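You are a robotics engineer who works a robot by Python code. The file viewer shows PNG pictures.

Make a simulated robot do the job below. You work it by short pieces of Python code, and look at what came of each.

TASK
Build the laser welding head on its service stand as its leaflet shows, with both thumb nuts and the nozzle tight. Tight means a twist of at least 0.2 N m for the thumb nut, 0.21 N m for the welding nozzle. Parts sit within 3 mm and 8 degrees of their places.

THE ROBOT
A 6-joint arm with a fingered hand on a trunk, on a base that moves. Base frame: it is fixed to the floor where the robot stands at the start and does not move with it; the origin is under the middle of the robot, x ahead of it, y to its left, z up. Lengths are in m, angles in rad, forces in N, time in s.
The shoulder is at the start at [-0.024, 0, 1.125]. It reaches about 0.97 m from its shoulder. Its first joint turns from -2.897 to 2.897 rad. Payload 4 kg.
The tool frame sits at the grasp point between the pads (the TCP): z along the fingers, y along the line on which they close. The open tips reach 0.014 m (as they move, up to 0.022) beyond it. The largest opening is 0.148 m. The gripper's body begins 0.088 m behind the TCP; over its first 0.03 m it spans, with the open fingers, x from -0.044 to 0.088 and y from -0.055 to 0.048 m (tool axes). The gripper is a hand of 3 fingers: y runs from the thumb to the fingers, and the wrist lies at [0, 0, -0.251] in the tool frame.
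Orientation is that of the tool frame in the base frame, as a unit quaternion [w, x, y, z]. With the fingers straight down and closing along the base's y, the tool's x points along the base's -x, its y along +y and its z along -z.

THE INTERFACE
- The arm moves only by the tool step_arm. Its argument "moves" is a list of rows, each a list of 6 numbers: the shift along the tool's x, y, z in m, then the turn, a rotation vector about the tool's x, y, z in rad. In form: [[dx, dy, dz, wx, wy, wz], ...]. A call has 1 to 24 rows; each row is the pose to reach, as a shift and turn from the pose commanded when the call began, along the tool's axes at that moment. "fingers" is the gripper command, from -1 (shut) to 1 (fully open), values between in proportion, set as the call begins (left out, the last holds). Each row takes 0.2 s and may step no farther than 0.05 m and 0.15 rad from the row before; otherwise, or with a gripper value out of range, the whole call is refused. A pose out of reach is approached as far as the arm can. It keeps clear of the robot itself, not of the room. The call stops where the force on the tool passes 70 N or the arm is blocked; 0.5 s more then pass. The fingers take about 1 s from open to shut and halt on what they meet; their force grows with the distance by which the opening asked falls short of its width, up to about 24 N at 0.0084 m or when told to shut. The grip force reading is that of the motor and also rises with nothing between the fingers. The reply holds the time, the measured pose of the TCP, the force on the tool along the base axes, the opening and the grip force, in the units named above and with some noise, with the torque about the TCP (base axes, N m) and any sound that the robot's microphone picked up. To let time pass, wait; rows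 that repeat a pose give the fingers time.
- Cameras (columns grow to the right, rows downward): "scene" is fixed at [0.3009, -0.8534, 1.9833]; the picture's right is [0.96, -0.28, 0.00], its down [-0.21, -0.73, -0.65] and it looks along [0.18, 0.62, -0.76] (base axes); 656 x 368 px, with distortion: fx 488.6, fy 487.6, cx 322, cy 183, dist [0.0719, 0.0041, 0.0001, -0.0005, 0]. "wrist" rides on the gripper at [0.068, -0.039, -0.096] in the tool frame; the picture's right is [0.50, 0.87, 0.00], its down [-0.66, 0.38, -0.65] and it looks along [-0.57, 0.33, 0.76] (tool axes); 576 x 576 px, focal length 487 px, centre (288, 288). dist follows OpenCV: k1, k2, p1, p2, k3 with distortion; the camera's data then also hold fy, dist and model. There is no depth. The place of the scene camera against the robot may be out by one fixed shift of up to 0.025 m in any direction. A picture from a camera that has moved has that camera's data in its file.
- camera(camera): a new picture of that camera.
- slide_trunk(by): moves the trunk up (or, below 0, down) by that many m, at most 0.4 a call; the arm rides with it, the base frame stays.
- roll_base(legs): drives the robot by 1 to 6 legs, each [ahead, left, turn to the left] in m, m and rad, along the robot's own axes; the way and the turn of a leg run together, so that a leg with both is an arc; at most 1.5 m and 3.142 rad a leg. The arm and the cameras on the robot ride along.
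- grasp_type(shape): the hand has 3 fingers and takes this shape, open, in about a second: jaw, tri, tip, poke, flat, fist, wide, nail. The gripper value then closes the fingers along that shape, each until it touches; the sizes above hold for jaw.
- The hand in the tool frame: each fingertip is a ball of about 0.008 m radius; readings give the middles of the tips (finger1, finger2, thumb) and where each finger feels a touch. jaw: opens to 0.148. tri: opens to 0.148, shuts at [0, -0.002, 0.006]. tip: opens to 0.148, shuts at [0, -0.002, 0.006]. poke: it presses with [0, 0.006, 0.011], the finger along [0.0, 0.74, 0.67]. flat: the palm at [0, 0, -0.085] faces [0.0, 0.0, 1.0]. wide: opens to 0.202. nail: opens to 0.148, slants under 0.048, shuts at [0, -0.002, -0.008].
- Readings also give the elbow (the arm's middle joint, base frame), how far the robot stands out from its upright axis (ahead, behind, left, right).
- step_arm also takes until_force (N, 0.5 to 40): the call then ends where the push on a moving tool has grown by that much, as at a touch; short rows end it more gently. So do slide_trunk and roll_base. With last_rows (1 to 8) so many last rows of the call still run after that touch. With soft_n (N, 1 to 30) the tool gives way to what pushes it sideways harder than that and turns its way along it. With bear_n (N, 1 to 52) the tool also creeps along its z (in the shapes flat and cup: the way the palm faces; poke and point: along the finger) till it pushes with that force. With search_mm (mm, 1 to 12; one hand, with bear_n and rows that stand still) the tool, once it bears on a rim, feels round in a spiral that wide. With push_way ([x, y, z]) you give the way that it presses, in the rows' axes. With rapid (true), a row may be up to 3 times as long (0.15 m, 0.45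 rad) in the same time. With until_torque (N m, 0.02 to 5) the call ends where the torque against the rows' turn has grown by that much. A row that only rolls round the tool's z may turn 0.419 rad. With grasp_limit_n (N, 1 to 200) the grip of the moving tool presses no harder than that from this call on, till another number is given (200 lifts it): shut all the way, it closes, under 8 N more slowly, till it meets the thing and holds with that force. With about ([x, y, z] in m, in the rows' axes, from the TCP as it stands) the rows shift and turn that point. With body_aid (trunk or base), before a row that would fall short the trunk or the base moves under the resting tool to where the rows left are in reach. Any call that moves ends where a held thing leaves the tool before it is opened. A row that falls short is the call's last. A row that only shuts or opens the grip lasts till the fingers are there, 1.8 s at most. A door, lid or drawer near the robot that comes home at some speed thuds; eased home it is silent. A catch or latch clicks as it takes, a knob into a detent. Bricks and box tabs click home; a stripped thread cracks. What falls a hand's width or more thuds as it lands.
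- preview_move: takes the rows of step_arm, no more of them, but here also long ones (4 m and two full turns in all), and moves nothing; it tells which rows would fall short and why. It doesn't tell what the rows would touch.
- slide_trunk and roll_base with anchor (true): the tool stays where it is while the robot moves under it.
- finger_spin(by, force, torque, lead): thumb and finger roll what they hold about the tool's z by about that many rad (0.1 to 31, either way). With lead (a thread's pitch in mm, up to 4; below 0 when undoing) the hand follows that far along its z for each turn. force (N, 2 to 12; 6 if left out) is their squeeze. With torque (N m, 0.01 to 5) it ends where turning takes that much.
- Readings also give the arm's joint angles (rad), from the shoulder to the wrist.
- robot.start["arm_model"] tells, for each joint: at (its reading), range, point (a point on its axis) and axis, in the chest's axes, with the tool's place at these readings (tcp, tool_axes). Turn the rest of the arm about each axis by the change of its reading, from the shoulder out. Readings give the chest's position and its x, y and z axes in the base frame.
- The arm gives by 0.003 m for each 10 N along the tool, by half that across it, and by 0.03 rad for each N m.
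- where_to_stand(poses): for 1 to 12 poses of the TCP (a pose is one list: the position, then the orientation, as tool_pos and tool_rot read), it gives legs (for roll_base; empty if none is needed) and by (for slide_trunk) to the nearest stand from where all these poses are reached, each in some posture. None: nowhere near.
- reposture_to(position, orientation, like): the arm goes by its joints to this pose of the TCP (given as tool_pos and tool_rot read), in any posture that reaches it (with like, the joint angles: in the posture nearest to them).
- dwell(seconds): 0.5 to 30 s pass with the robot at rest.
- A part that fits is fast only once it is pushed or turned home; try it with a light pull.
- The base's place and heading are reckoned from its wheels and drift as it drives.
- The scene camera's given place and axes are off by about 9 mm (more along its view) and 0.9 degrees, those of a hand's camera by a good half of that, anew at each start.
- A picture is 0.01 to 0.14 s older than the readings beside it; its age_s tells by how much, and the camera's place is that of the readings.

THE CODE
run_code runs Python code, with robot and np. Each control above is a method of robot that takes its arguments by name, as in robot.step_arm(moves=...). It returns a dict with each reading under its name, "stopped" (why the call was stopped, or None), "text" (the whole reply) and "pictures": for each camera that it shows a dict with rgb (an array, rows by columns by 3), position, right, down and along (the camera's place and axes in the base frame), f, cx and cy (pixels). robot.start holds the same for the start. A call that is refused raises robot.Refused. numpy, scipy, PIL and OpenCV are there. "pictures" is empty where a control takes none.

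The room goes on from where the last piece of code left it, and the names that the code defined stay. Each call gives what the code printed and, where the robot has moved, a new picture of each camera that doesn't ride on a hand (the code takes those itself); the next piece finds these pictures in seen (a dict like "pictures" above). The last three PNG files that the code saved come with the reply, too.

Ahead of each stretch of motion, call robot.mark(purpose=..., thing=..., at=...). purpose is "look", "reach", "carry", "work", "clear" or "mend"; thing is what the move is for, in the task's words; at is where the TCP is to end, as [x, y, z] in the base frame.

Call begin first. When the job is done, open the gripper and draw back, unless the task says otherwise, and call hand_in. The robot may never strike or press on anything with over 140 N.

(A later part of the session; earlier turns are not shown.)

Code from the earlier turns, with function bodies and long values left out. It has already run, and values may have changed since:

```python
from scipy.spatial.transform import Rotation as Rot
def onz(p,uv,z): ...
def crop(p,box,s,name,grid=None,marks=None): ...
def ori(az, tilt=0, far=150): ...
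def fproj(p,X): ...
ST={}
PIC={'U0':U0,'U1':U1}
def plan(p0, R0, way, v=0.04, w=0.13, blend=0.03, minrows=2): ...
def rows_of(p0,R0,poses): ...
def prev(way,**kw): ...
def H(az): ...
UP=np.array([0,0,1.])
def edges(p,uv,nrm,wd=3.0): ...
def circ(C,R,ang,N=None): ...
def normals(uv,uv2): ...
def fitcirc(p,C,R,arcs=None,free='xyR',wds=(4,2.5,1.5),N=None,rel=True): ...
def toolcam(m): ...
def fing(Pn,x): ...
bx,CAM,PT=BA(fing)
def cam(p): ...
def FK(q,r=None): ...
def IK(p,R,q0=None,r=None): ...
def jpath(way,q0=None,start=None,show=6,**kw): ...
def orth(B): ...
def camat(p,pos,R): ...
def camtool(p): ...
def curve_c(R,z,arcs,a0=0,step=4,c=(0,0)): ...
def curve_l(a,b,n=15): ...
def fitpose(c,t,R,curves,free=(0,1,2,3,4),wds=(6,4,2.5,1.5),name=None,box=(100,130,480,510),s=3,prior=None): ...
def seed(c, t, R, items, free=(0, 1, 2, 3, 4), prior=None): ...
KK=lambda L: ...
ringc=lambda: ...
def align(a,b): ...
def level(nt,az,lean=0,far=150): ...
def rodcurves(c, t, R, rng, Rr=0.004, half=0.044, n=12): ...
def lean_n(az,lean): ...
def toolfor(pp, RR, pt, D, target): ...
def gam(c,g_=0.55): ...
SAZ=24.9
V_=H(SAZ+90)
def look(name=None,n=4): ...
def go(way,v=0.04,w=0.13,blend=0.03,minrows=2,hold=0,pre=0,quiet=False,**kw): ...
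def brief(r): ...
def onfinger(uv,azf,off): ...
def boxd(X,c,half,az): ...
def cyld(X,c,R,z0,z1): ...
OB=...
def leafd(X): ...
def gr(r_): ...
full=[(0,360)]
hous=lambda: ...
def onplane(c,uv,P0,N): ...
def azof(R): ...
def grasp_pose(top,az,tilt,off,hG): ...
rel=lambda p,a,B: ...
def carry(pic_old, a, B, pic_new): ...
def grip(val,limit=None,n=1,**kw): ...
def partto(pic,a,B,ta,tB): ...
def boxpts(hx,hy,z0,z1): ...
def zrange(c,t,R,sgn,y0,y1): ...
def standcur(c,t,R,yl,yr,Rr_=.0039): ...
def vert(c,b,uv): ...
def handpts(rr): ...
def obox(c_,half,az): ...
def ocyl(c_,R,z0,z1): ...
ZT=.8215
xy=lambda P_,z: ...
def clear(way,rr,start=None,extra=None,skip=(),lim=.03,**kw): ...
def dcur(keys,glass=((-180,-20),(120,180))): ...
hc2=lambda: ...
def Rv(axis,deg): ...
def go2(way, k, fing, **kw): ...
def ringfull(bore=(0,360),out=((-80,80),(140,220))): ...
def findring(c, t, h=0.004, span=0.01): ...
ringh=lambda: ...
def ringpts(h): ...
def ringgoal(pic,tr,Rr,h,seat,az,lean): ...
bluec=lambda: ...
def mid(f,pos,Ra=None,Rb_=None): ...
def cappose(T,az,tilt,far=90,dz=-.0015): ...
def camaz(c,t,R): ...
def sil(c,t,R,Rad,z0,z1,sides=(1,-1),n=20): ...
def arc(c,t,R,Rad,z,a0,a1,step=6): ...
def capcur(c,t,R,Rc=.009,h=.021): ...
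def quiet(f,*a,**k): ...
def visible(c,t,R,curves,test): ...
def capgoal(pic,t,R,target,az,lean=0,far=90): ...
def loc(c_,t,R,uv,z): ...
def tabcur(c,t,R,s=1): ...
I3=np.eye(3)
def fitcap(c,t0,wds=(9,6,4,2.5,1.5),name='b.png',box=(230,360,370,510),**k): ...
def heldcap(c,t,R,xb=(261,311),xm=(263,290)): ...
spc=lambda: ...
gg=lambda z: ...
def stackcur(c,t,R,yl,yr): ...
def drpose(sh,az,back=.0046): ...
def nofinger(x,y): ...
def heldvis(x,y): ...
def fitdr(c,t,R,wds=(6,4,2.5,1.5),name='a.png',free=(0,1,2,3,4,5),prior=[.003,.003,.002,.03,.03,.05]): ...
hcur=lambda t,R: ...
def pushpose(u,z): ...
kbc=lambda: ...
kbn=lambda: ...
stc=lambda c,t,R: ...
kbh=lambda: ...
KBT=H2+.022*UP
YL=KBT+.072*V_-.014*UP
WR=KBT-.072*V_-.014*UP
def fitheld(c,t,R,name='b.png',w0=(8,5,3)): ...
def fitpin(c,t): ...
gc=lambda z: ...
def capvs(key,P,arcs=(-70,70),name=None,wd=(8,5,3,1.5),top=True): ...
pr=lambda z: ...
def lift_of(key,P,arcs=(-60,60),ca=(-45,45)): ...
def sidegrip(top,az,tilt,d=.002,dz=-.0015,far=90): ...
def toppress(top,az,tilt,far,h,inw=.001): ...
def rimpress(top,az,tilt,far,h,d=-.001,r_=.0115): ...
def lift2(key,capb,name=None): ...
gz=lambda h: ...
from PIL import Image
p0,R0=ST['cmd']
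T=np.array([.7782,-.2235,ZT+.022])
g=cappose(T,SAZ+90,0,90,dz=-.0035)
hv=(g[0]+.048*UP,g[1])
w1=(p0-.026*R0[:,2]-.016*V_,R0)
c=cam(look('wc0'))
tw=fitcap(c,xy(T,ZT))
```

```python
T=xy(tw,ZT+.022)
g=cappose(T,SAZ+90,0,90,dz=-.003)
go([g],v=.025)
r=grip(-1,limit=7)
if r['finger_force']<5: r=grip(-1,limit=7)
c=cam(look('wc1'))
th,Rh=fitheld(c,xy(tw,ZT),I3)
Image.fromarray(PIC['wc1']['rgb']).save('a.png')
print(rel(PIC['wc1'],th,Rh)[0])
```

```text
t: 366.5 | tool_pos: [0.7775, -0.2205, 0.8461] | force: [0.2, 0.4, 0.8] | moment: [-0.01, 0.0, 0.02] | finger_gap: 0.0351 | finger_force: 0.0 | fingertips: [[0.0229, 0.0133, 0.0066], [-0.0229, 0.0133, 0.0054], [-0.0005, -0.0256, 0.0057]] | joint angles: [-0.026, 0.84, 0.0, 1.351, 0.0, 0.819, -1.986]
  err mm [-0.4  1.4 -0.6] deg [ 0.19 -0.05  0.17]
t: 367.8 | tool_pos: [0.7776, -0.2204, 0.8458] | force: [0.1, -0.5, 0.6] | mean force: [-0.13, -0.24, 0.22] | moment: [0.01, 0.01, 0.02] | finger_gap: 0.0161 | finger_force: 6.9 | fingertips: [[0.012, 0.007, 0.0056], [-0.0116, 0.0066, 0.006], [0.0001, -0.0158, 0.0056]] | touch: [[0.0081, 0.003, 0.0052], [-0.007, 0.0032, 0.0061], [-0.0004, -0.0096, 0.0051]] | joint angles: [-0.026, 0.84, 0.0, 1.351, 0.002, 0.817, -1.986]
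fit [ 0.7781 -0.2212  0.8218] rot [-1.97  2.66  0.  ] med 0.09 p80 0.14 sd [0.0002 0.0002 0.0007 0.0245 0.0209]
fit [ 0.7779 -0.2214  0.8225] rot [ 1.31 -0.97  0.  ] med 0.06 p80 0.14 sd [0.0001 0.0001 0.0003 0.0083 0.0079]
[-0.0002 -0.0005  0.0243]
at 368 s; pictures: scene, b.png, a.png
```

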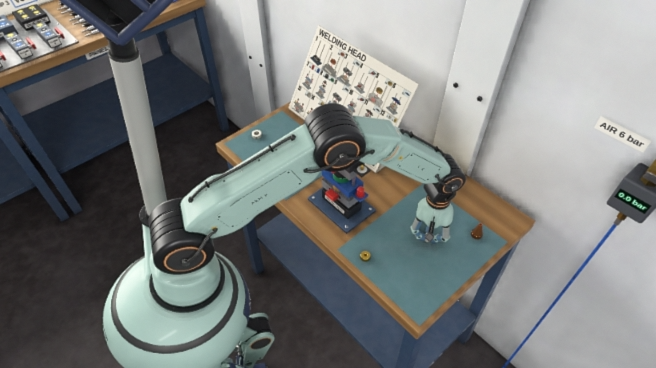

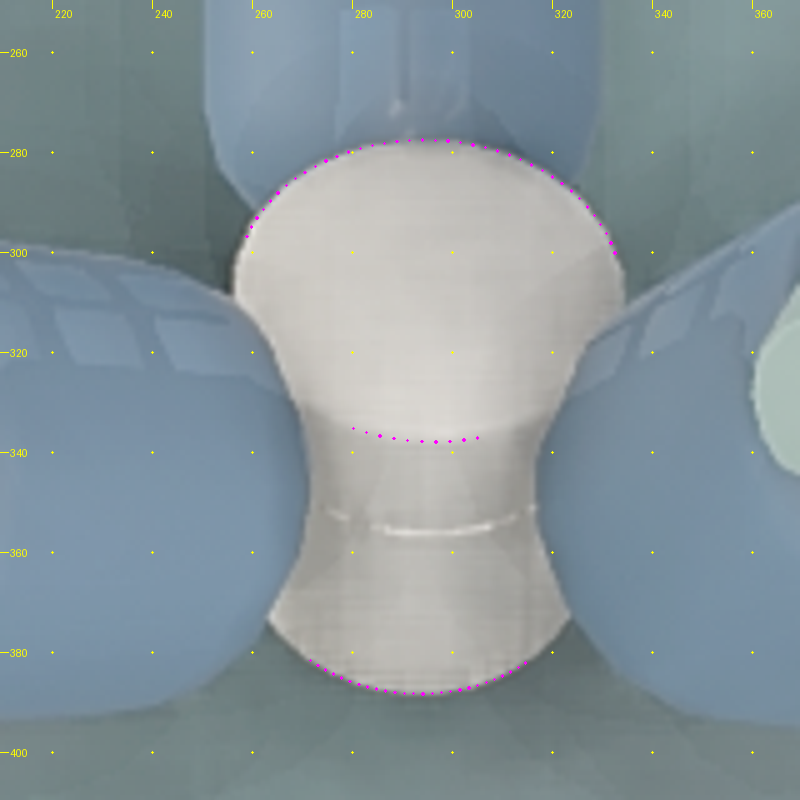

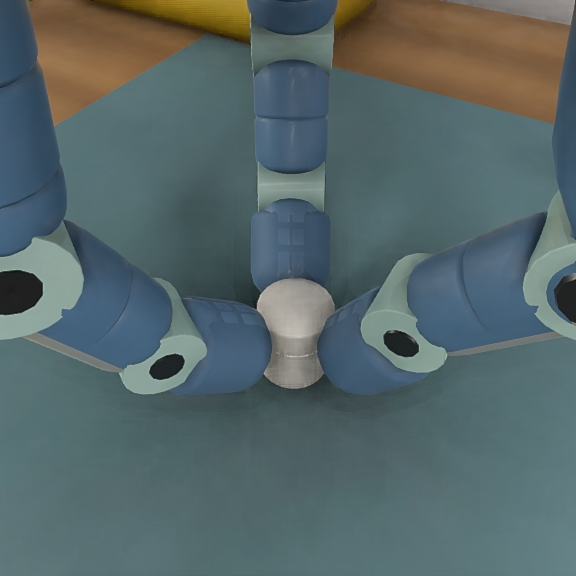

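```python
print(np.degrees(Rot.from_matrix(Rh).as_rotvec()))
hv=capgoal(PIC['wc1'],th,I3,WR+.04*UP,SAZ+90,far=90)
gl=capgoal(PIC['wc1'],th,I3,WR+.0005*UP,SAZ+90,far=90)
p0,R0=ST['cmd']
way=[(p0+.05*UP,R0),(np.array([.68,-.16,hv[0][2]+.005]),hv[1]),hv]
ex=np.array([[.009*np.cos(a),.009*np.sin(a),.0245] for a in np.linspace(0,6.28,12)])
jpath(way);clear(way,.0145,extra=ex,skip=('whitecap',));clear([gl],.0145,start=hv,skip=('wpin',))
print(hv,gl)
```

```text
[-0.6593  1.69   -0.0138]
rows 11 bad 0 min|j5| 0.82 max step [0.06 0.09 0.   0.07 0.01 0.06 0.06] end [-0.32  0.16  0.    1.75 -0.04  1.11 -1.67]
clear {'rodR': (15, 'part', 11.0), 'kbS': (27, 'part', 11.0), 'wpin': (27, 'part', 10.75)}
clear {'rodR': (9, 'f20', 1.0), 'h2': (20, 'f10', 2.0), 'kbS': (0, 'f10', 2.0), 'kbT': (11, 'th0', 2.0)}
(array([ 0.6177, -0.1004,  1.1017]), array([[-0.9069, -0.4212,  0.0013],
       [-0.4212,  0.9069,  0.0033],
       [-0.0025,  0.0025, -1.    ]])) (array([ 0.6177, -0.1004,  1.0622]), array([[-0.9069, -0.4212,  0.0013],
       [-0.4212,  0.9069,  0.0033],
       [-0.0025,  0.0025, -1.    ]]))
at 368 s; pictures: none, as the robot has not moved
```

```python
robot.mark(purpose='carry',thing='white cap',at=gl[0].tolist())
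OB.pop('whitecap')
go(way,v=.04)
c=cam(look('wc2'))
t2,R2=carry(PIC['wc1'],th,I3,PIC['wc2'])
t2,R2=fitheld(c,t2,R2,name='c.png',w0=(4,3))
print(rel(PIC['wc2'],t2,R2)[0],np.degrees(Rot.from_matrix(R2).as_rotvec()))
tp,tt=fitpin(c,WR)
Image.fromarray(PIC['wc2']['rgb']).save('a.png')
```

```text
t: 370.5 | tool_pos: [0.6178, -0.0989, 1.1019] | force: [-0.2, -0.4, -1.0] | moment: [-0.01, 0.01, 0.01] | finger_gap: 0.0157 | finger_force: 7.2 | fingertips: [[0.0116, 0.0063, 0.005], [-0.0116, 0.0066, 0.006], [0.0003, -0.0158, 0.0057]] | touch: [[0.0065, 0.0029, 0.0047], [-0.0075, 0.003, 0.006], [0.0003, -0.0102, 0.0058]] | joint angles: [-0.323, 0.162, 0.0, 1.747, -0.049, 1.105, -1.665]
  err mm [-0.4  1.2 -0.1] deg [-0.39 -0.13 -0.15]
fit [ 0.6179 -0.0998  1.0776] rot [0.11 1.51 0.  ] med 0.09 p80 0.19 sd [0.0002 0.0002 0.0004 0.0145 0.0134]
fit [ 0.6178 -0.0998  1.0776] rot [0.11 0.14 0.  ] med 0.08 p80 0.18 sd [0.0001 0.0002 0.0004 0.0123 0.0105]
[-0.0005 -0.0007  0.0242] [-0.1636  1.5174 -0.3058]
fit [ 0.6179 -0.0991  1.0374] rot [0. 0. 0.] med 0.11 p80 0.23 sd [0. 0.]
fit [ 0.6179 -0.099   1.0372] rot [0. 0. 0.] med 0.09 p80 0.18 sd [0.0001 0.0001 0.0003]
fit [ 0.6179 -0.0988  1.0502] rot [0. 0. 0.] med 0.2 p80 0.78 sd [0.0001 0.0001]
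pin [-0.0002  0.0017 -0.0002] top [-0.1  0.2 13. ]
at 370 s; pictures: scene, c.png, b.png, a.png
```

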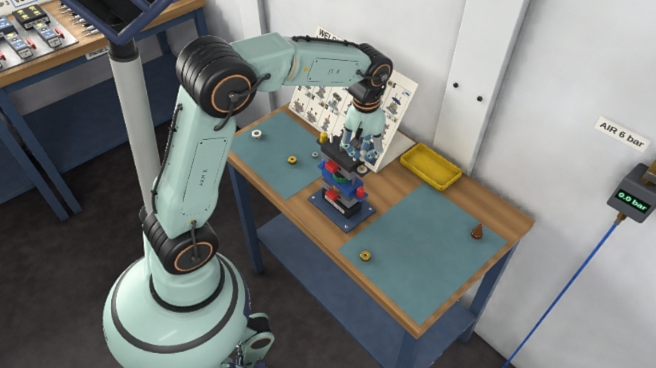

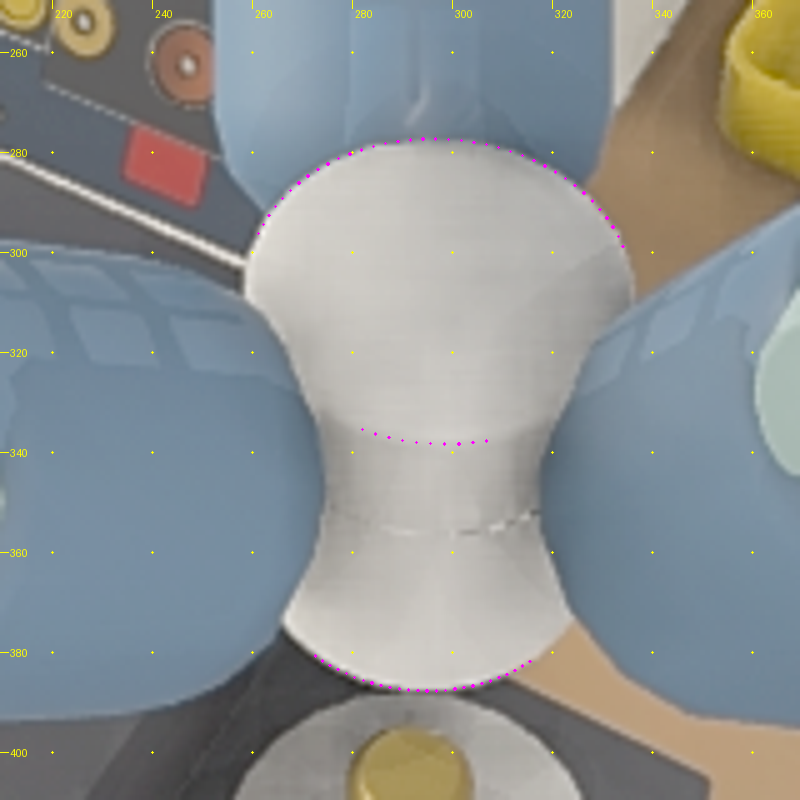

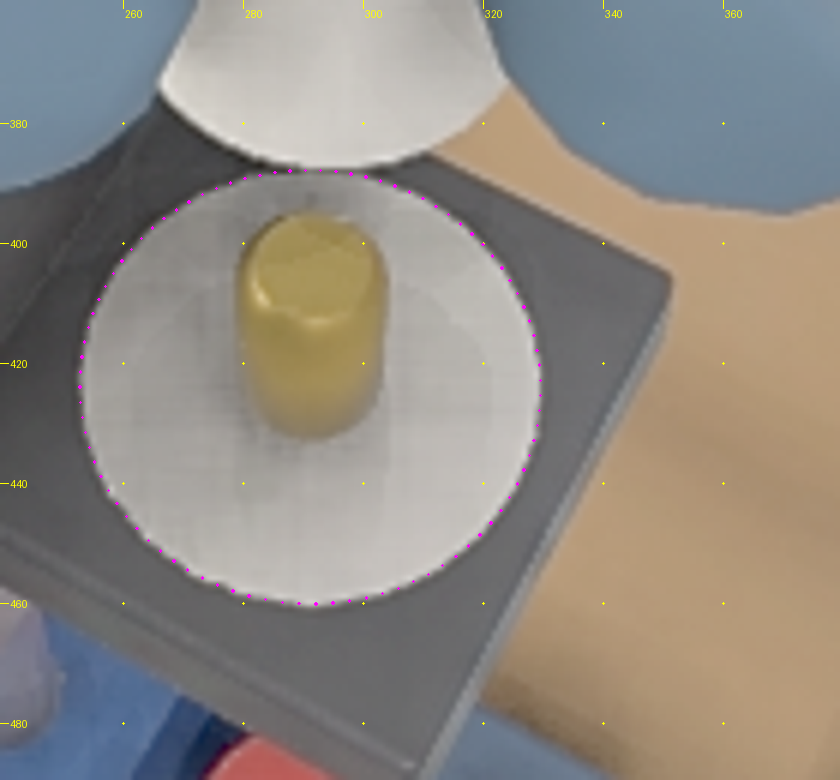

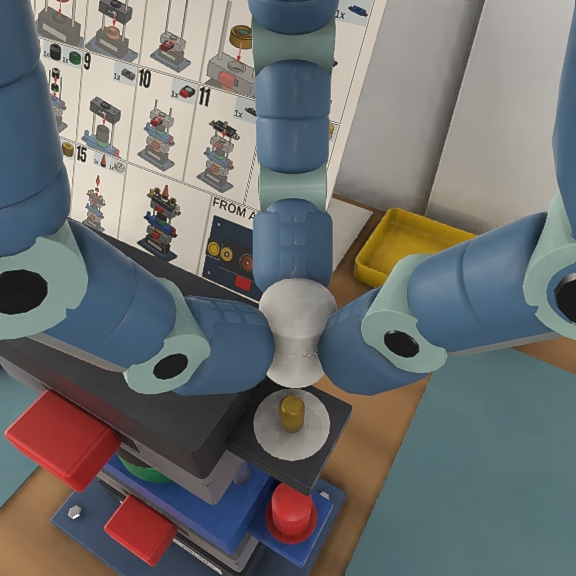

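```python
R2h=Rot.from_rotvec(Rot.from_matrix(R2).as_rotvec()*[.7,.7,0]).as_matrix()
a=partto(PIC['wc2'],t2,R2h,tp+.017*UP,I3)
b=partto(PIC['wc2'],t2,R2h,tp-.001*UP,I3)
go([a],v=.02)
r=go([b],v=.005,until_force=4)
c=cam(look('wc3'))
lift_of('wc3',tp)
crop(PIC['wc3'],(200,250,390,430),4,'a.png',grid=20)
```

```text
t: 371.2 | tool_pos: [0.6176, -0.0991, 1.0772] | force: [-0.1, -0.5, 0.1] | moment: [-0.02, 0.03, 0.01] | finger_gap: 0.0157 | finger_force: 6.7 | fingertips: [[0.0116, 0.0063, 0.005], [-0.0122, 0.0072, 0.0054], [0.0003, -0.0158, 0.0057]] | touch: [[0.007, 0.0025, 0.0056], [-0.007, 0.0028, 0.0061], [0.0006, -0.0097, 0.0059]] | joint angles: [-0.321, 0.175, 0.0, 1.805, -0.052, 1.018, -1.66]
  err mm [ 0.5 -0.8 -1.7] deg [ 0.21  0.2  -0.01]
t: 373.2 | tool_pos: [0.617, -0.0982, 1.0627] | force: [0.6, -0.3, 2.6] | moment: [0.0, 0.0, -0.01] | finger_gap: 0.0161 | finger_force: 7.1 | fingertips: [[0.0116, 0.0063, 0.005], [-0.0123, 0.0056, 0.0046], [0.0003, -0.0158, 0.0057]] | touch: [[0.0072, 0.0032, 0.0051], [-0.0081, 0.0026, 0.0067], [0.0002, -0.0099, 0.0065]] | joint angles: [-0.321, 0.192, 0.0, 1.827, -0.054, 0.976, -1.658] | stopped in row 6: the force on the tool changed by as much as was asked; the commanded pose now lies on the row's line, as far along as the tool got
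  err mm [ 0.2 -0.   1.5] deg [ 0.24  0.1  -0.02]
wc3 cap bottom over disc mm 1.7  0.1 p80 0.24   0.36 p80 0.54
at 373 s; pictures: scene, a.png
```

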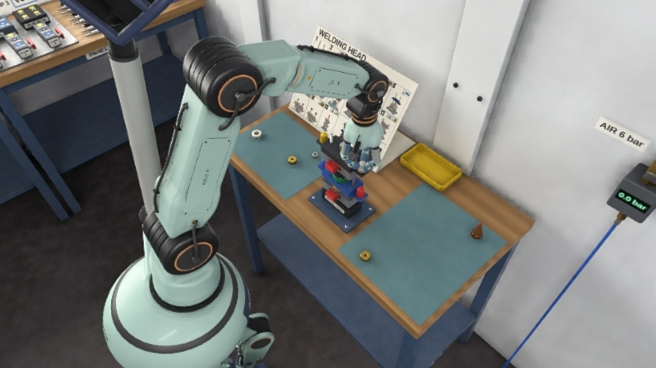

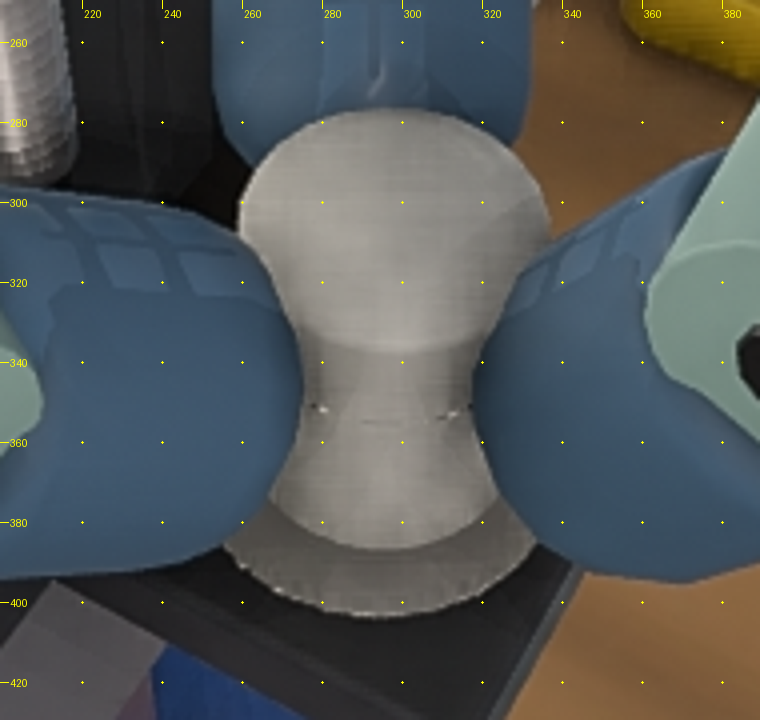

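```python
robot.mark(purpose='work',thing='white cap',at=(ST['cmd'][0]-.002*UP).tolist())
p0,R0=ST['cmd']
r=grip(-1,limit=24)
r=go([(p0-.0075*UP,R0)],v=.002,until_force=16)
c=cam(look('wc4'))
lift_of('wc4',tp)
crop(PIC['wc4'],(200,250,390,430),4,'a.png',grid=20)
```

```text
t: 373.7 | tool_pos: [0.617, -0.0983, 1.0624] | force: [0.3, -0.3, 1.5] | mean force: [0.0, -0.19, 1.55] | moment: [-0.01, -0.04, -0.03] | finger_gap: 0.0161 | finger_force: 24.2 | fingertips: [[0.0111, 0.0058, 0.0039], [-0.0113, 0.006, 0.0052], [0.0, -0.0144, 0.0051]] | touch: [[0.0072, 0.0027, 0.0055], [-0.0078, 0.0036, 0.0047], [-0.0005, -0.0103, 0.0052]] | joint angles: [-0.321, 0.194, 0.0, 1.827, -0.054, 0.976, -1.658]
t: 375.4 | tool_pos: [0.617, -0.0981, 1.0575] | force: [0.0, -1.4, 6.7] | moment: [0.05, 0.07, -0.01] | finger_gap: 0.0148 | finger_force: 23.4 | fingertips: [[0.0083, 0.0054, 0.0035], [-0.0082, 0.0049, 0.0031], [0.0, -0.0123, 0.0045]] | touch: [[0.0079, 0.003, 0.0071], [-0.0061, 0.0036, 0.0053], [-0.0003, -0.0106, 0.0035]] | joint angles: [-0.321, 0.199, 0.0, 1.833, -0.052, 0.962, -1.658] | heard: snap
  err mm [0.3 0.5 3. ] deg [ 0.06  0.03 -0.03]
wc4 cap bottom over disc mm 0.47  0.11 p80 0.23  0.25 p80 0.39
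at 375 s; pictures: scene, a.png
```

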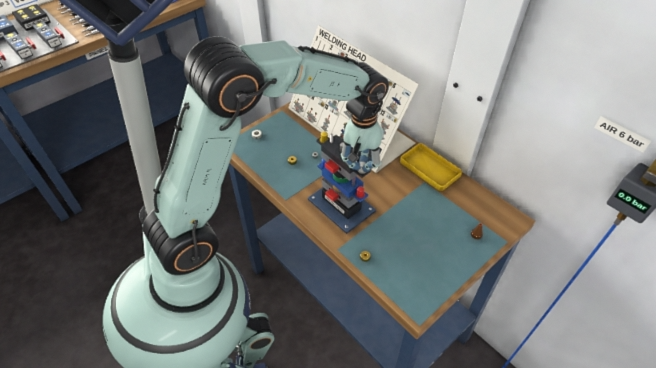

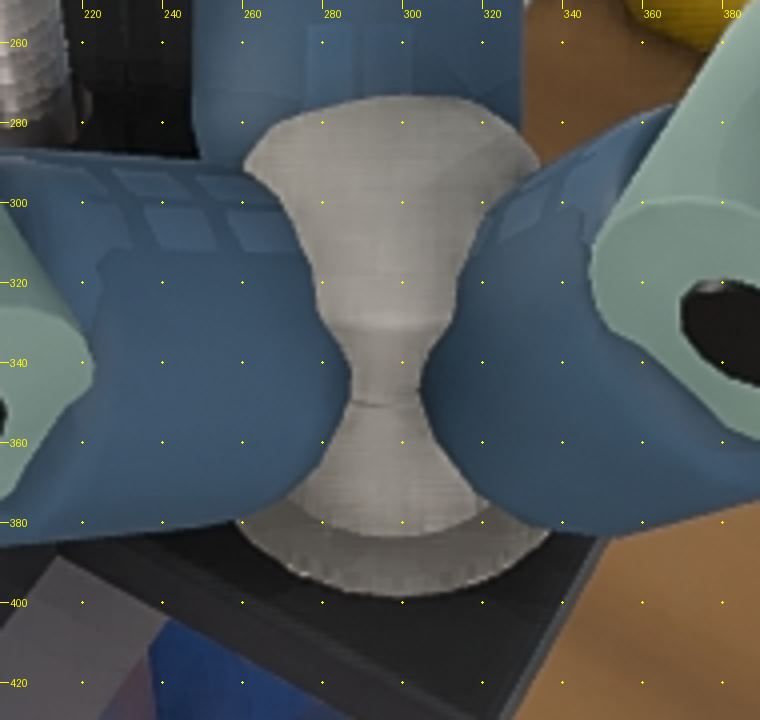

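```python
p0,R0=ST['cmd']
r=go([(p0+.003*UP,R0)],v=.002,hold=2,grasp_limit_n=7)
```

```text
t: 376.7 | tool_pos: [0.6183, -0.0981, 1.0596] | force: [0.2, -0.1, 2.7] | mean force: [-0.1, 0.35, 3.16] | moment: [0.0, -0.02, 0.0] | finger_gap: 0.0145 | finger_force: 7.6 | fingertips: [[0.0097, 0.0057, 0.0039], [-0.0082, 0.0048, 0.0033], [0.0006, -0.0127, 0.0041]] | touch: [[0.0068, 0.0029, 0.0035], [-0.006, 0.0042, 0.0041], [0.0005, -0.0108, 0.0041]] | joint angles: [-0.321, 0.197, 0.0, 1.833, -0.052, 0.965, -1.658]
  err mm [-0.1  1.2 -1.7] deg [-0.06 -0.08  0.12]
at 377 s; pictures: scene
```

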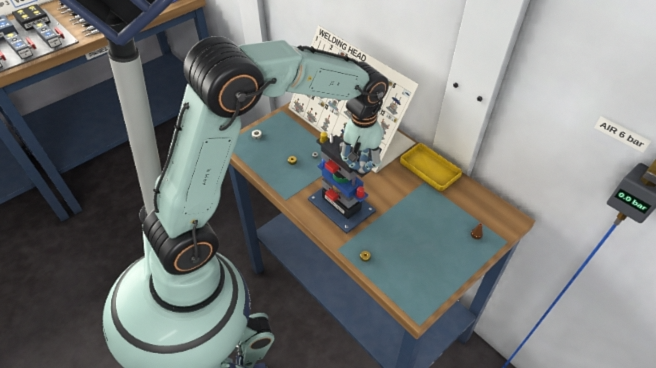

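```python
p0,R0=ST['cmd']
r=go([(p0+.006*UP,R0)],v=.001,until_force=4.8)
c=cam(look('wc5'))
lift_of('wc5',tp)
crop(PIC['wc5'],(200,250,390,430),4,'a.png',grid=20)
```

```text
t: 378.4 | tool_pos: [0.6172, -0.0985, 1.0623] | force: [0.4, 0.2, -1.3] | moment: [-0.01, 0.01, 0.0] | finger_gap: 0.014 | finger_force: 7.1 | fingertips: [[0.0097, 0.0057, 0.0039], [-0.0087, 0.0062, 0.0038], [-0.0001, -0.0124, 0.005]] | touch: [[0.0075, 0.0039, 0.0041], [-0.0063, 0.0039, 0.004], [0.0005, -0.011, 0.0047]] | joint angles: [-0.323, 0.192, 0.0, 1.827, -0.054, 0.976, -1.656]
  err mm [-0.4  1.2 -4.2] deg [-0.01  0.01  0.02]
wc5 cap bottom over disc mm 0.7  0.16 p80 0.27  0.1 p80 0.16
at 378 s; pictures: scene, a.png
```

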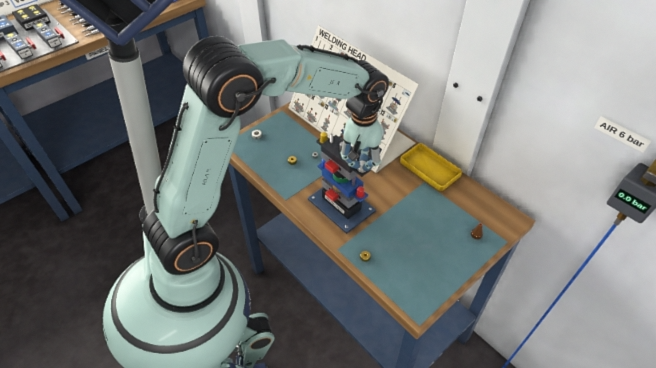

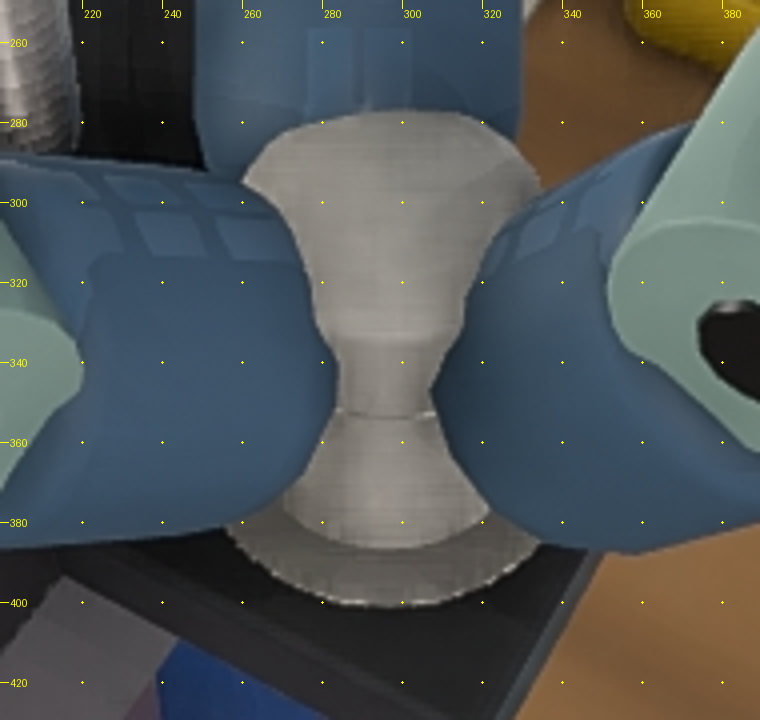

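```python
OB.pop('wpin');OB['wcapS']=ocyl(WR,.009,WR[2],WR[2]+.0228)
RL=KBT+.044*V_;RR=KBT-.044*V_
print(RL,RR)
def oriC(C): return ori(C-90,0,90)
for nm,P in(('L',RL),('R',RR)):
    for C in np.arange(115,250,15):
        g=(P+(.0103+.006)*UP,oriC(C))
        print(nm,C,end=' ');clear([],.0205,start=g,skip=('rodL','rodR','kbS'),lim=.012)
for nm in('sp1','sp2'):
    for C in np.arange(115,250,15):
        g=(xy(PT[nm],ZT+.0163),oriC(C))
        print(nm,C,end=' ');clear([],.025,start=g,skip=(nm,),lim=.04)
```

```text
[0.5693 0.0045 1.0514] [ 0.6063 -0.0753  1.0514]
L 115 clear {'studS': (4, 'f20', 0.0), 'ycapS': (-5, 'f10', 0.0)}
L 130 clear {'studS': (12, 'f20', 0.0), 'ycapS': (-7, 'f10', 0.0)}
L 145 clear {'ycapS': (-7, 'f10', 0.0)}
L 160 clear {'ycapS': (-7, 'f10', 0.0)}
L 175 clear {'studS': (5, 'th0', 0.0), 'ycapS': (-5, 'f10', 0.0)}
L 190 clear {'studS': (1, 'th0', 0.0), 'ycapS': (0, 'f10', 0.0)}
L 205 clear {'studS': (0, 'th0', 0.0), 'ycapS': (6, 'f20', 0.0)}
L 220 clear {'studS': (1, 'th0', 0.0), 'ycapS': (0, 'f20', 0.0)}
L 235 clear {'studS': (5, 'th0', 0.0), 'ycapS': (-5, 'f20', 0.0)}
R 115 clear {'studS': (3, 'f10', 0.0), 'wcapS': (-5, 'f20', 0.0)}
R 130 clear {'studS': (-3, 'f10', 0.0), 'wcapS': (0, 'f20', 0.0)}
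R 145 clear {'studS': (-5, 'f10', 0.0), 'wcapS': (6, 'th0', 0.0)}
R 160 clear {'studS': (-3, 'f10', 0.0), 'wcapS': (0, 'th0', 0.0)}
R 175 clear {'studS': (4, 'f10', 0.0), 'wcapS': (-5, 'th0', 0.0)}
R 190 clear {'studS': (12, 'f10', 0.0), 'wcapS': (-6, 'th0', 0.0)}
R 205 clear {'wcapS': (-6, 'th0', 0.0)}
R 220 clear {'studS': (12, 'f20', 0.0), 'wcapS': (-6, 'th0', 0.0)}
R 235 clear {'studS': (3, 'f20', 0.0), 'wcapS': (-5, 'th0', 0.0)}
sp1 115 clear {'nut1': (28, 'th0', 0.0), 'sp2': (1, 'f20', 0.0)}
sp1 130 clear {'nut1': (34, 'th0', 0.0), 'sp2': (5, 'f20', 0.0)}
sp1 145 clear {'sp2': (11, 'f20', 0.0)}
sp1 160 clear {'nut1': (37, 'f10', 0.0), 'sp2': (18, 'f20', 0.0)}
sp1 175 clear {'nut1': (29, 'f10', 0.0), 'sp2': (16, 'th0', 0.0)}
sp1 190 clear {'nut1': (22, 'f10', 0.0), 'sp2': (10, 'th0', 0.0)}
sp1 205 clear {'nut1': (19, 'f10', 0.0), 'sp2': (5, 'th0', 0.0)}
sp1 220 clear {'nut1': (19, 'f10', 0.0), 'sp2': (2, 'th0', 0.0), 'blueT': (37, 'cam', 0.0)}
sp1 235 clear {'nut1': (23, 'f10', 0.0), 'sp2': (3, 'th0', 0.0), 'blueT': (27, 'cam', 0.0), 'bcapS': (38, 'cam', 0.0)}
sp2 115 clear {'sp1': (16, 'f10', 0.0), 'blueT': (37, 'palm', 0.0)}
sp2 130 clear {'sp1': (9, 'f10', 0.0)}
sp2 145 clear {'leaf': (40, 'f20', 0.0), 'sp1': (3, 'f10', 0.0)}
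sp2 160 clear {'leaf': (37, 'f20', 0.0), 'sp1': (1, 'f10', 0.0)}
sp2 175 clear {'leaf': (36, 'f20', 0.0), 'sp1': (1, 'f10', 0.0)}
sp2 190 clear {'leaf': (37, 'f20', 0.0), 'sp1': (5, 'f10', 0.0), 'blueT': (32, 'cam', 0.0), 'bcapS': (38, 'cam', 0.0)}
sp2 205 clear {'leaf': (40, 'f20', 0.0), 'sp1': (11, 'f10', 0.0), 'blueT': (12, 'cam', 0.0), 'bcapS': (20, 'cam', 0.0)}
sp2 220 clear {'h1': (35, 'cam', 0.0), 'sp1': (18, 'f10', 0.0), 'blueS': (25, 'cam', 0.0), 'blueT': (1, 'cam', 0.0), 'bcapS': (13, 'cam', 0.0)}
sp2 235 clear {'h1': (29, 'cam', 0.0), 'sp1': (16, 'f20', 0.0), 'blueS': (17, 'cam', 0.0), 'blueT': (15, 'cam', 0.0), 'bcapS': (23, 'cam', 0.0)}
at 378 s; pictures: none, as the robot has not moved
```

```python
p0,R0=ST['cmd']
gs=(xy(PT['sp1'],ZT+.0163),oriC(175));hv=(gs[0]+.045*UP,gs[1])
up=(p0+.03*UP-.002*V_,R0)
way=[(p0+.055*UP,R0),mid(.5,[.565,.10,1.125],R0,gs[1]),mid(.9,[.567,.172,1.02],R0,gs[1]),hv]
clear([up],.019);jpath(way,start=up);clear(way,.0225,start=up)
```

```text
clear {'rodR': (8, 'f10', 0.0), 'h2': (19, 'f10', 0.0), 'kbS': (-3, 'f10', 0.0), 'kbT': (11, 'f10', 0.0), 'wcapS': (-1, 'th0', 0.0)}
rows 14 bad 0 min|j5| 0.8 max step [0.09 0.08 0.   0.08 0.01 0.12 0.14] end [-0.81  0.74  0.    1.51 -0.13  0.8  -0.59]
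clear {'rodL': (27, 'f10', 3.75), 'rodR': (11, 'f10', 0.0), 'kbS': (27, 'f10', 0.0), 'studS': (29, 'f10', 2.75), 'wcapS': (21, 'th0', 0.0)}
at 378 s; pictures: none, as the robot has not moved
```

```python
robot.mark(purpose='clear',thing='white cap',at=up[0].tolist())
go([(p0+.0015*UP,R0)],v=.001,pre=2,hold=1,fingers=gr(.019),grasp_limit_n=200)
go([up],v=.02)
robot.mark(purpose='reach',thing='steel sleeve',at=gs[0].tolist())
go(way,v=.04,fingers=gr(.0225))
c=cam(look('sl0'))
Image.fromarray(PIC['sl0']['rgb']).save('a.png')
uv=fproj(c,xy(PT['sp1'],ZT+.006))[0];print(uv)
crop(PIC['sl0'],(int(uv[0])-70,int(uv[1])-70,int(uv[0])+70,int(uv[1])+70),6,'b.png',grid=20)
```

```text
t: 380.2 | tool_pos: [0.6165, -0.0986, 1.0655] | force: [0.7, -1.5, 1.3] | moment: [0.0, 0.01, 0.0] | finger_gap: 0.0207 | finger_force: 0.0 | fingertips: [[0.0153, 0.0086, 0.006], [-0.0163, 0.0093, 0.0061], [-0.0006, -0.0173, 0.0061]] | touch: [[0.0168, 0.0149, 0.0121], [-0.0169, 0.0151, 0.0138], -] | joint angles: [-0.321, 0.19, 0.0, 1.822, -0.054, 0.983, -1.658]
  err mm [ 0.3 -1.2  0.7] deg [-0.06 -0.01  0.05]
t: 381.1 | tool_pos: [0.6183, -0.099, 1.0935] | force: [-0.1, 1.3, 0.1] | moment: [0.03, -0.02, -0.01] | finger_gap: 0.0212 | finger_force: 0.0 | fingertips: [[0.0163, 0.0091, 0.006], [-0.0167, 0.0093, 0.0067], [-0.0006, -0.0173, 0.0061]] | joint angles: [-0.321, 0.161, 0.0, 1.778, -0.051, 1.056, -1.663]
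  err mm [ 0.6 -0.1 -0.2] deg [-0.05  0.1   0.08]
t: 384.4 | tool_pos: [0.5717, 0.1783, 0.8819] | force: [-0.1, 0.0, -0.3] | moment: [0.01, 0.01, -0.01] | finger_gap: 0.0288 | finger_force: 0.0 | fingertips: [[0.0192, 0.0114, 0.0057], [-0.0198, 0.0111, 0.0059], [-0.0007, -0.023, 0.0058]] | joint angles: [-0.808, 0.745, 0.0, 1.508, -0.136, 0.801, -0.59]
  err mm [ 1.1 -0.5 -0.8] deg [-0.26  0.02  0.11]
[284.3844 409.8141]
at 384 s; pictures: scene, a.png, b.png
```

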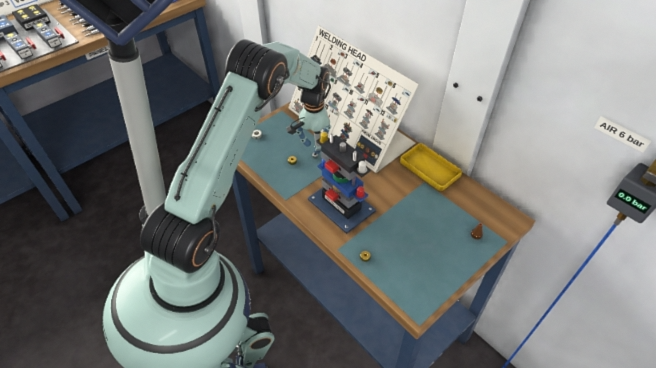

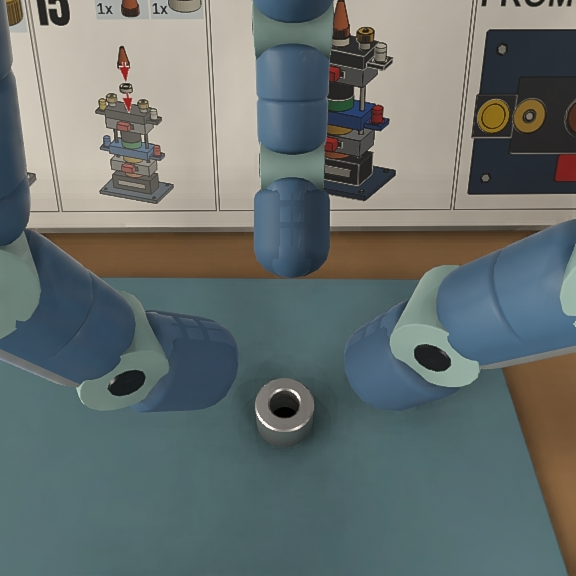

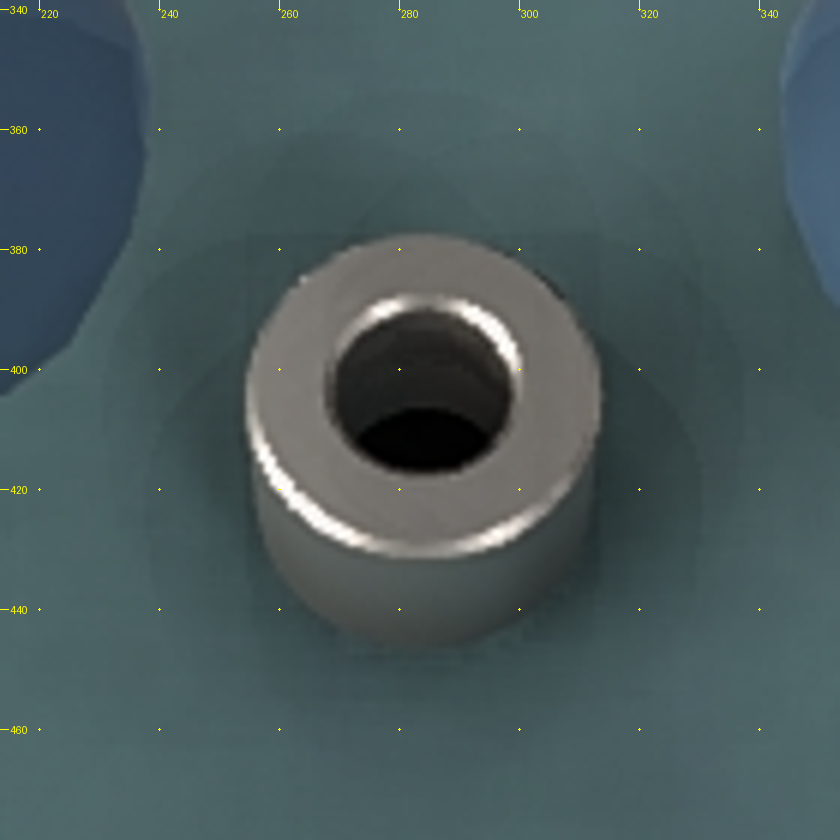

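```python
g_=gam(c)
t0=xy(PT['sp1'],ZT+.012)
for Rr in(.009,.0095):
    ts,_=fitpose(g_,t0,I3,arc(c,t0,I3,Rr,-.0003,85,275,4)+arc(c,t0,I3,Rr,-.0006,-85,85,4),free=(0,1,2),wds=(5,3,2,1.5),name='b.png',box=(240,360,330,460),s=8)
    tb,_=fitpose(g_,ts-.012*UP,I3,arc(c,ts,I3,Rr,.0003,-70,70,4),free=(2,),wds=(5,3,2,1.5))
    print(Rr,ts,ts[2]-ZT,ts[2]-tb[2])
    for rb in (.0045,.0048,.005):
        q,_=fitpose(g_,ts,I3,[curve_c(rb,-.0003,full,step=10)],free=(0,1),wds=(1.5,))
print([np.linalg.norm((onz(c,[x,403],ZT+.012)-onz(c,[283.7,403],ZT+.012))) for x in(254.7,268.8,299,313.3)])
```

```text
fit [0.5696 0.1778 0.8322] rot [0. 0. 0.] med 0.15 p80 0.35 sd [0.0002 0.0001 0.0005]
fit [0.5696 0.1778 0.8204] rot [0. 0. 0.] med 0.11 p80 0.26 sd [0.0002]
0.009 [0.5696 0.1778 0.8322] 0.010735462494362524 0.011808114001694348
fit [0.5696 0.1778 0.8322] rot [0. 0. 0.] med 0.08 p80 0.16 sd [0.     0.0001]
fit [0.5694 0.178  0.8322] rot [0. 0. 0.] med 0.67 p80 1.15 sd [0.0001 0.0001]
fit [0.5692 0.1776 0.8322] rot [0. 0. 0.] med 0.0 p80 0.1 sd [0.0001 0.0002]
fit [0.5731 0.1794 0.8247] rot [0. 0. 0.] med 0.16 p80 0.35 sd [0.0002 0.0001 0.0005]
fit [0.5731 0.1794 0.8123] rot [0. 0. 0.] med 0.11 p80 0.26 sd [0.0002]
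0.0095 [0.5731 0.1794 0.8247] 0.00317672894012766 0.01241072214376282
fit [0.5731 0.1792 0.8247] rot [0. 0. 0.] med 0.61 p80 1.08 sd [0.0001 0.0001]
fit [0.5731 0.1794 0.8247] rot [0. 0. 0.] med 0.1 p80 0.25 sd [0.0001 0.0001]
fit [0.573  0.1796 0.8247] rot [0. 0. 0.] med 0.44 p80 1.01 sd [0.0002 0.0001]
[np.float64(0.008790369825223144), np.float64(0.004517044776097142), np.float64(0.004639657338902408), np.float64(0.008977305974828506)]
at 384 s; pictures: b.png
```

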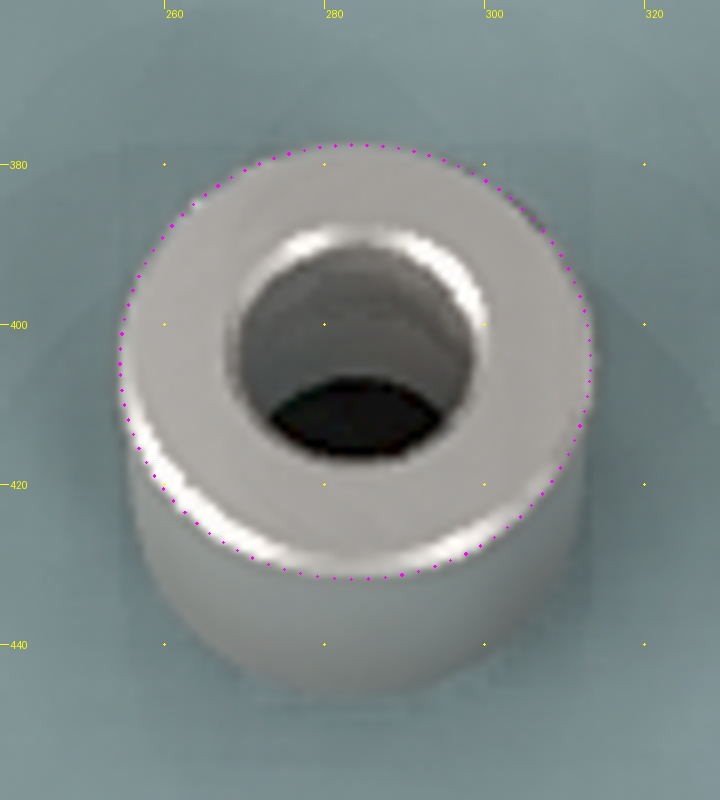

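```python
def slvcur(c,t,R): return arc(c,t,R,.009,.0117,85,275,4)+arc(c,t,R,.009,.0114,-85,85,4)+[curve_c(.0045,.0117,full,step=10)]+arc(c,t,R,.009,.0003,-70,70,4)
t0=np.array([.5696,.1778,.8209])
gs=(t0+.0163*UP,oriC(175))
go([(gs[0]+.006*UP,gs[1])],v=.025,quiet=True)
r=go([gs],v=.004,until_force=2.5)
r=grip(-1,limit=7)
if r['finger_force']<5: r=grip(-1,limit=7)
c=cam(look('sl1'))
crop(PIC['sl1'],(210,260,380,410),5,'a.png',grid=20,marks=fproj(c,np.vstack([k[0] for k in slvcur(c,t0,I3)])+t0))
```

```text
err mm [ 1.1  1.7 -0.6] deg [ 0.06 -0.   -0.1 ]
t: 386.0 | tool_pos: [0.5699, 0.1794, 0.8378] | force: [-0.9, -0.3, 0.3] | moment: [0.02, 0.05, -0.02] | finger_gap: 0.0288 | finger_force: 0.0 | fingertips: [[0.0192, 0.0114, 0.0057], [-0.0198, 0.0111, 0.0059], [-0.0007, -0.023, 0.0058]] | joint angles: [-0.803, 0.826, 0.0, 1.503, -0.143, 0.723, -0.578]
  err mm [ 0.4  1.  -0. ] deg [ 0.1  -0.   -0.13]
t: 387.1 | tool_pos: [0.5697, 0.1795, 0.8376] | force: [-0.5, 0.1, -0.9] | mean force: [-0.31, 0.03, 0.43] | moment: [-0.04, 0.02, 0.02] | finger_gap: 0.0121 | finger_force: 6.7 | fingertips: [[0.0131, 0.0071, 0.0066], [-0.0132, 0.0081, 0.0059], [0.0001, -0.013, 0.0064]] | touch: [[0.008, 0.0036, 0.0059], [-0.008, 0.005, 0.0055], [-0.0013, -0.008, 0.0065]] | joint angles: [-0.803, 0.826, 0.0, 1.503, -0.143, 0.723, -0.578]
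at 387 s; pictures: scene, a.png
```

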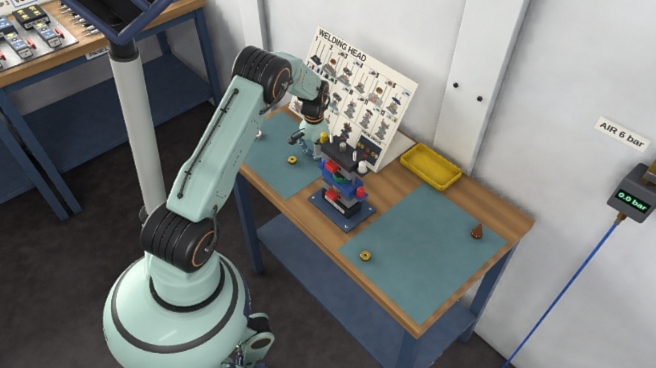

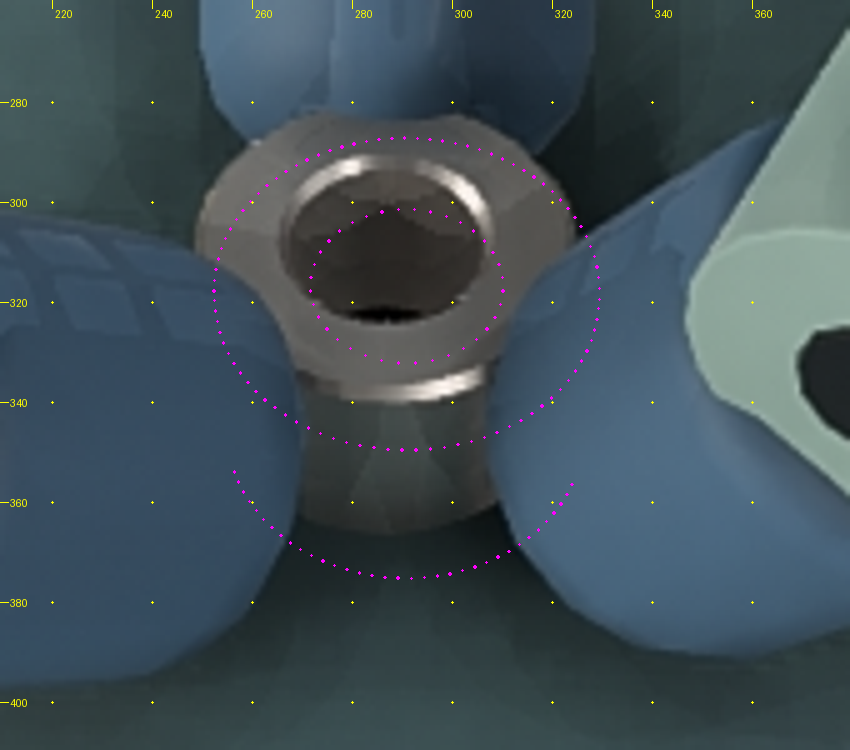

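```python
def heldslv(c,t,R):
    x0=fproj(c,t+R@[0,0,.003])[0][0]
    return visible(c,t,R,arc(c,t,R,.009,.0003,-80,80,3),lambda x,y:abs(x-x0)<15)+visible(c,t,R,arc(c,t,R,.009,.0117,90,270,4),lambda x,y:y<302 and abs(x-x0)>17)+visible(c,t,R,arc(c,t,R,.009,.0114,-60,60,4),lambda x,y:abs(x-x0)<14)+[curve_c(.0045,.0117,full,step=10)]
def fitslv(c,t,R,name='b.png',w0=(4,3)):
    t,R=fitpose(gam(c),t,R,heldslv(c,t,R),free=(0,1,2,3,4),wds=w0,prior=[.003,.003,.0004,.02,.02,.05])
    return fitpose(gam(c),t,R,heldslv(c,t,R),free=(0,1,2,3,4),wds=(2,1.5),name=name,box=(220,260,360,390),s=6,prior=[.003,.003,.001,.05,.05,.05])
t1=onz(c,[286.5,308],t0[2]+.0117)-.0117*UP
th,Rh=fitslv(c,t1,I3)
print(rel(PIC['sl1'],th,Rh)[0],np.degrees(Rot.from_matrix(Rh).as_rotvec()))
OB.pop('sp1',None)
RLt=RL+.0281*UP;RRt=RR+.0281*UP
hv=capgoal(PIC['sl1'],th,I3,RLt+.03*UP,205-90,far=90)
gl=capgoal(PIC['sl1'],th,I3,RL,205-90,far=90)
p0,R0=ST['cmd']
way=[(p0+.05*UP,R0),mid(.6,[.565,.13,hv[0][2]-.01],R0,hv[1]),hv]
ex=np.array([[.009*np.cos(a),.009*np.sin(a),.0165] for a in np.linspace(0,6.28,12)])
jpath(way);clear(way,.0145,extra=ex);clear([gl],.0145,start=hv,skip=('rodL',))
```

```text
fit [0.5712 0.1798 0.8211] rot [0.56 0.64 0.  ] med 0.16 p80 0.38 sd [0.0003 0.0002 0.0003 0.014  0.0104]
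fit [0.5712 0.1799 0.821 ] rot [0.58 0.38 0.  ] med 0.1 p80 0.27 sd [0.0003 0.0002 0.0004 0.0152 0.0109]
[-0.0007  0.0019  0.0164] [ 1.1362  1.0203 -0.0014]
rows 12 bad 0 min|j5| 0.72 max step [0.06 0.07 0.   0.08 0.01 0.08 0.13] end [-0.58  0.15  0.    1.71 -0.08  1.17 -1.4 ]
clear {'rodL': (28, 'part', 11.0), 'sp2': (18, 'th0', 0.0)}
clear {'h2': (24, 'th0', 2.0), 'h2C': (21, 'th0', 2.0), 'kbS': (2, 'th0', 2.0), 'kbT': (16, 'th0', 2.0), 'studS': (2, 'th0', 2.0), 'ycapS': (6, 'f20', 2.0)}
at 387 s; pictures: b.png
```

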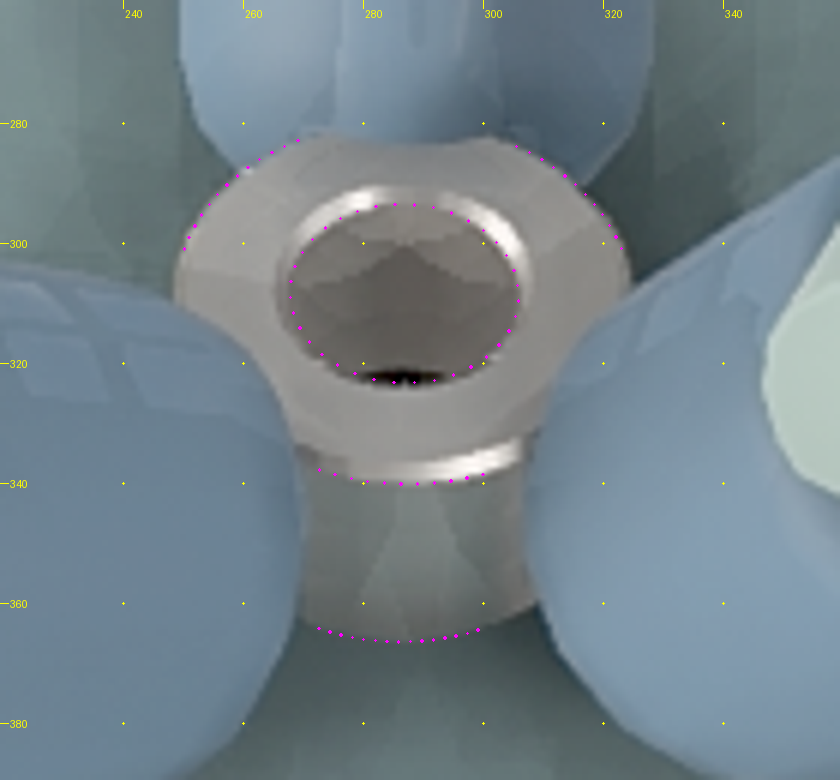

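```python
robot.mark(purpose='carry',thing='steel sleeve',at=gl[0].tolist())
go(way,v=.04)
c=cam(look('sl2'))
t2,R2=carry(PIC['sl1'],th,Rh,PIC['sl2'])
t2,R2=fitslv(c,t2,R2,name='c.png')
print(rel(PIC['sl2'],t2,R2)[0],np.degrees(Rot.from_matrix(R2).as_rotvec()))
crop(PIC['sl2'],(220,340,360,480),6,'b.png',grid=20,marks=fproj(c,curve_c(.003,0,full,step=15)[0]+RLt))
Image.fromarray(PIC['sl2']['rgb']).save('a.png')
```

```text
t: 390.0 | tool_pos: [0.568, 0.0029, 1.1261] | force: [-0.2, -0.3, -0.6] | moment: [0.0, 0.01, 0.01] | finger_gap: 0.013 | finger_force: 7.0 | fingertips: [[0.0131, 0.0071, 0.0066], [-0.0134, 0.0074, 0.0054], [0.0001, -0.013, 0.0064]] | touch: [[0.0073, 0.0048, 0.0059], [-0.0083, 0.0055, 0.0049], [-0.0009, -0.0067, 0.0057]] | joint angles: [-0.585, 0.147, 0.0, 1.714, -0.079, 1.169, -1.398]
  err mm [-1.3  0.3 -0.1] deg [ 0.   -0.08  0.03]
fit [0.5687 0.005  1.1099] rot [ 0.21 -1.77  0.  ] med 0.14 p80 0.35 sd [0.0002 0.0002 0.0002 0.0126 0.0081]
fit [0.5688 0.005  1.1099] rot [ 0.08 -0.13  0.  ] med 0.14 p80 0.36 sd [0.0002 0.0002 0.0003 0.0163 0.01  ]
[-0.0014  0.0023  0.0161] [ 1.6117 -0.5659 30.1287]
at 390 s; pictures: scene, c.png, b.png, a.png
```

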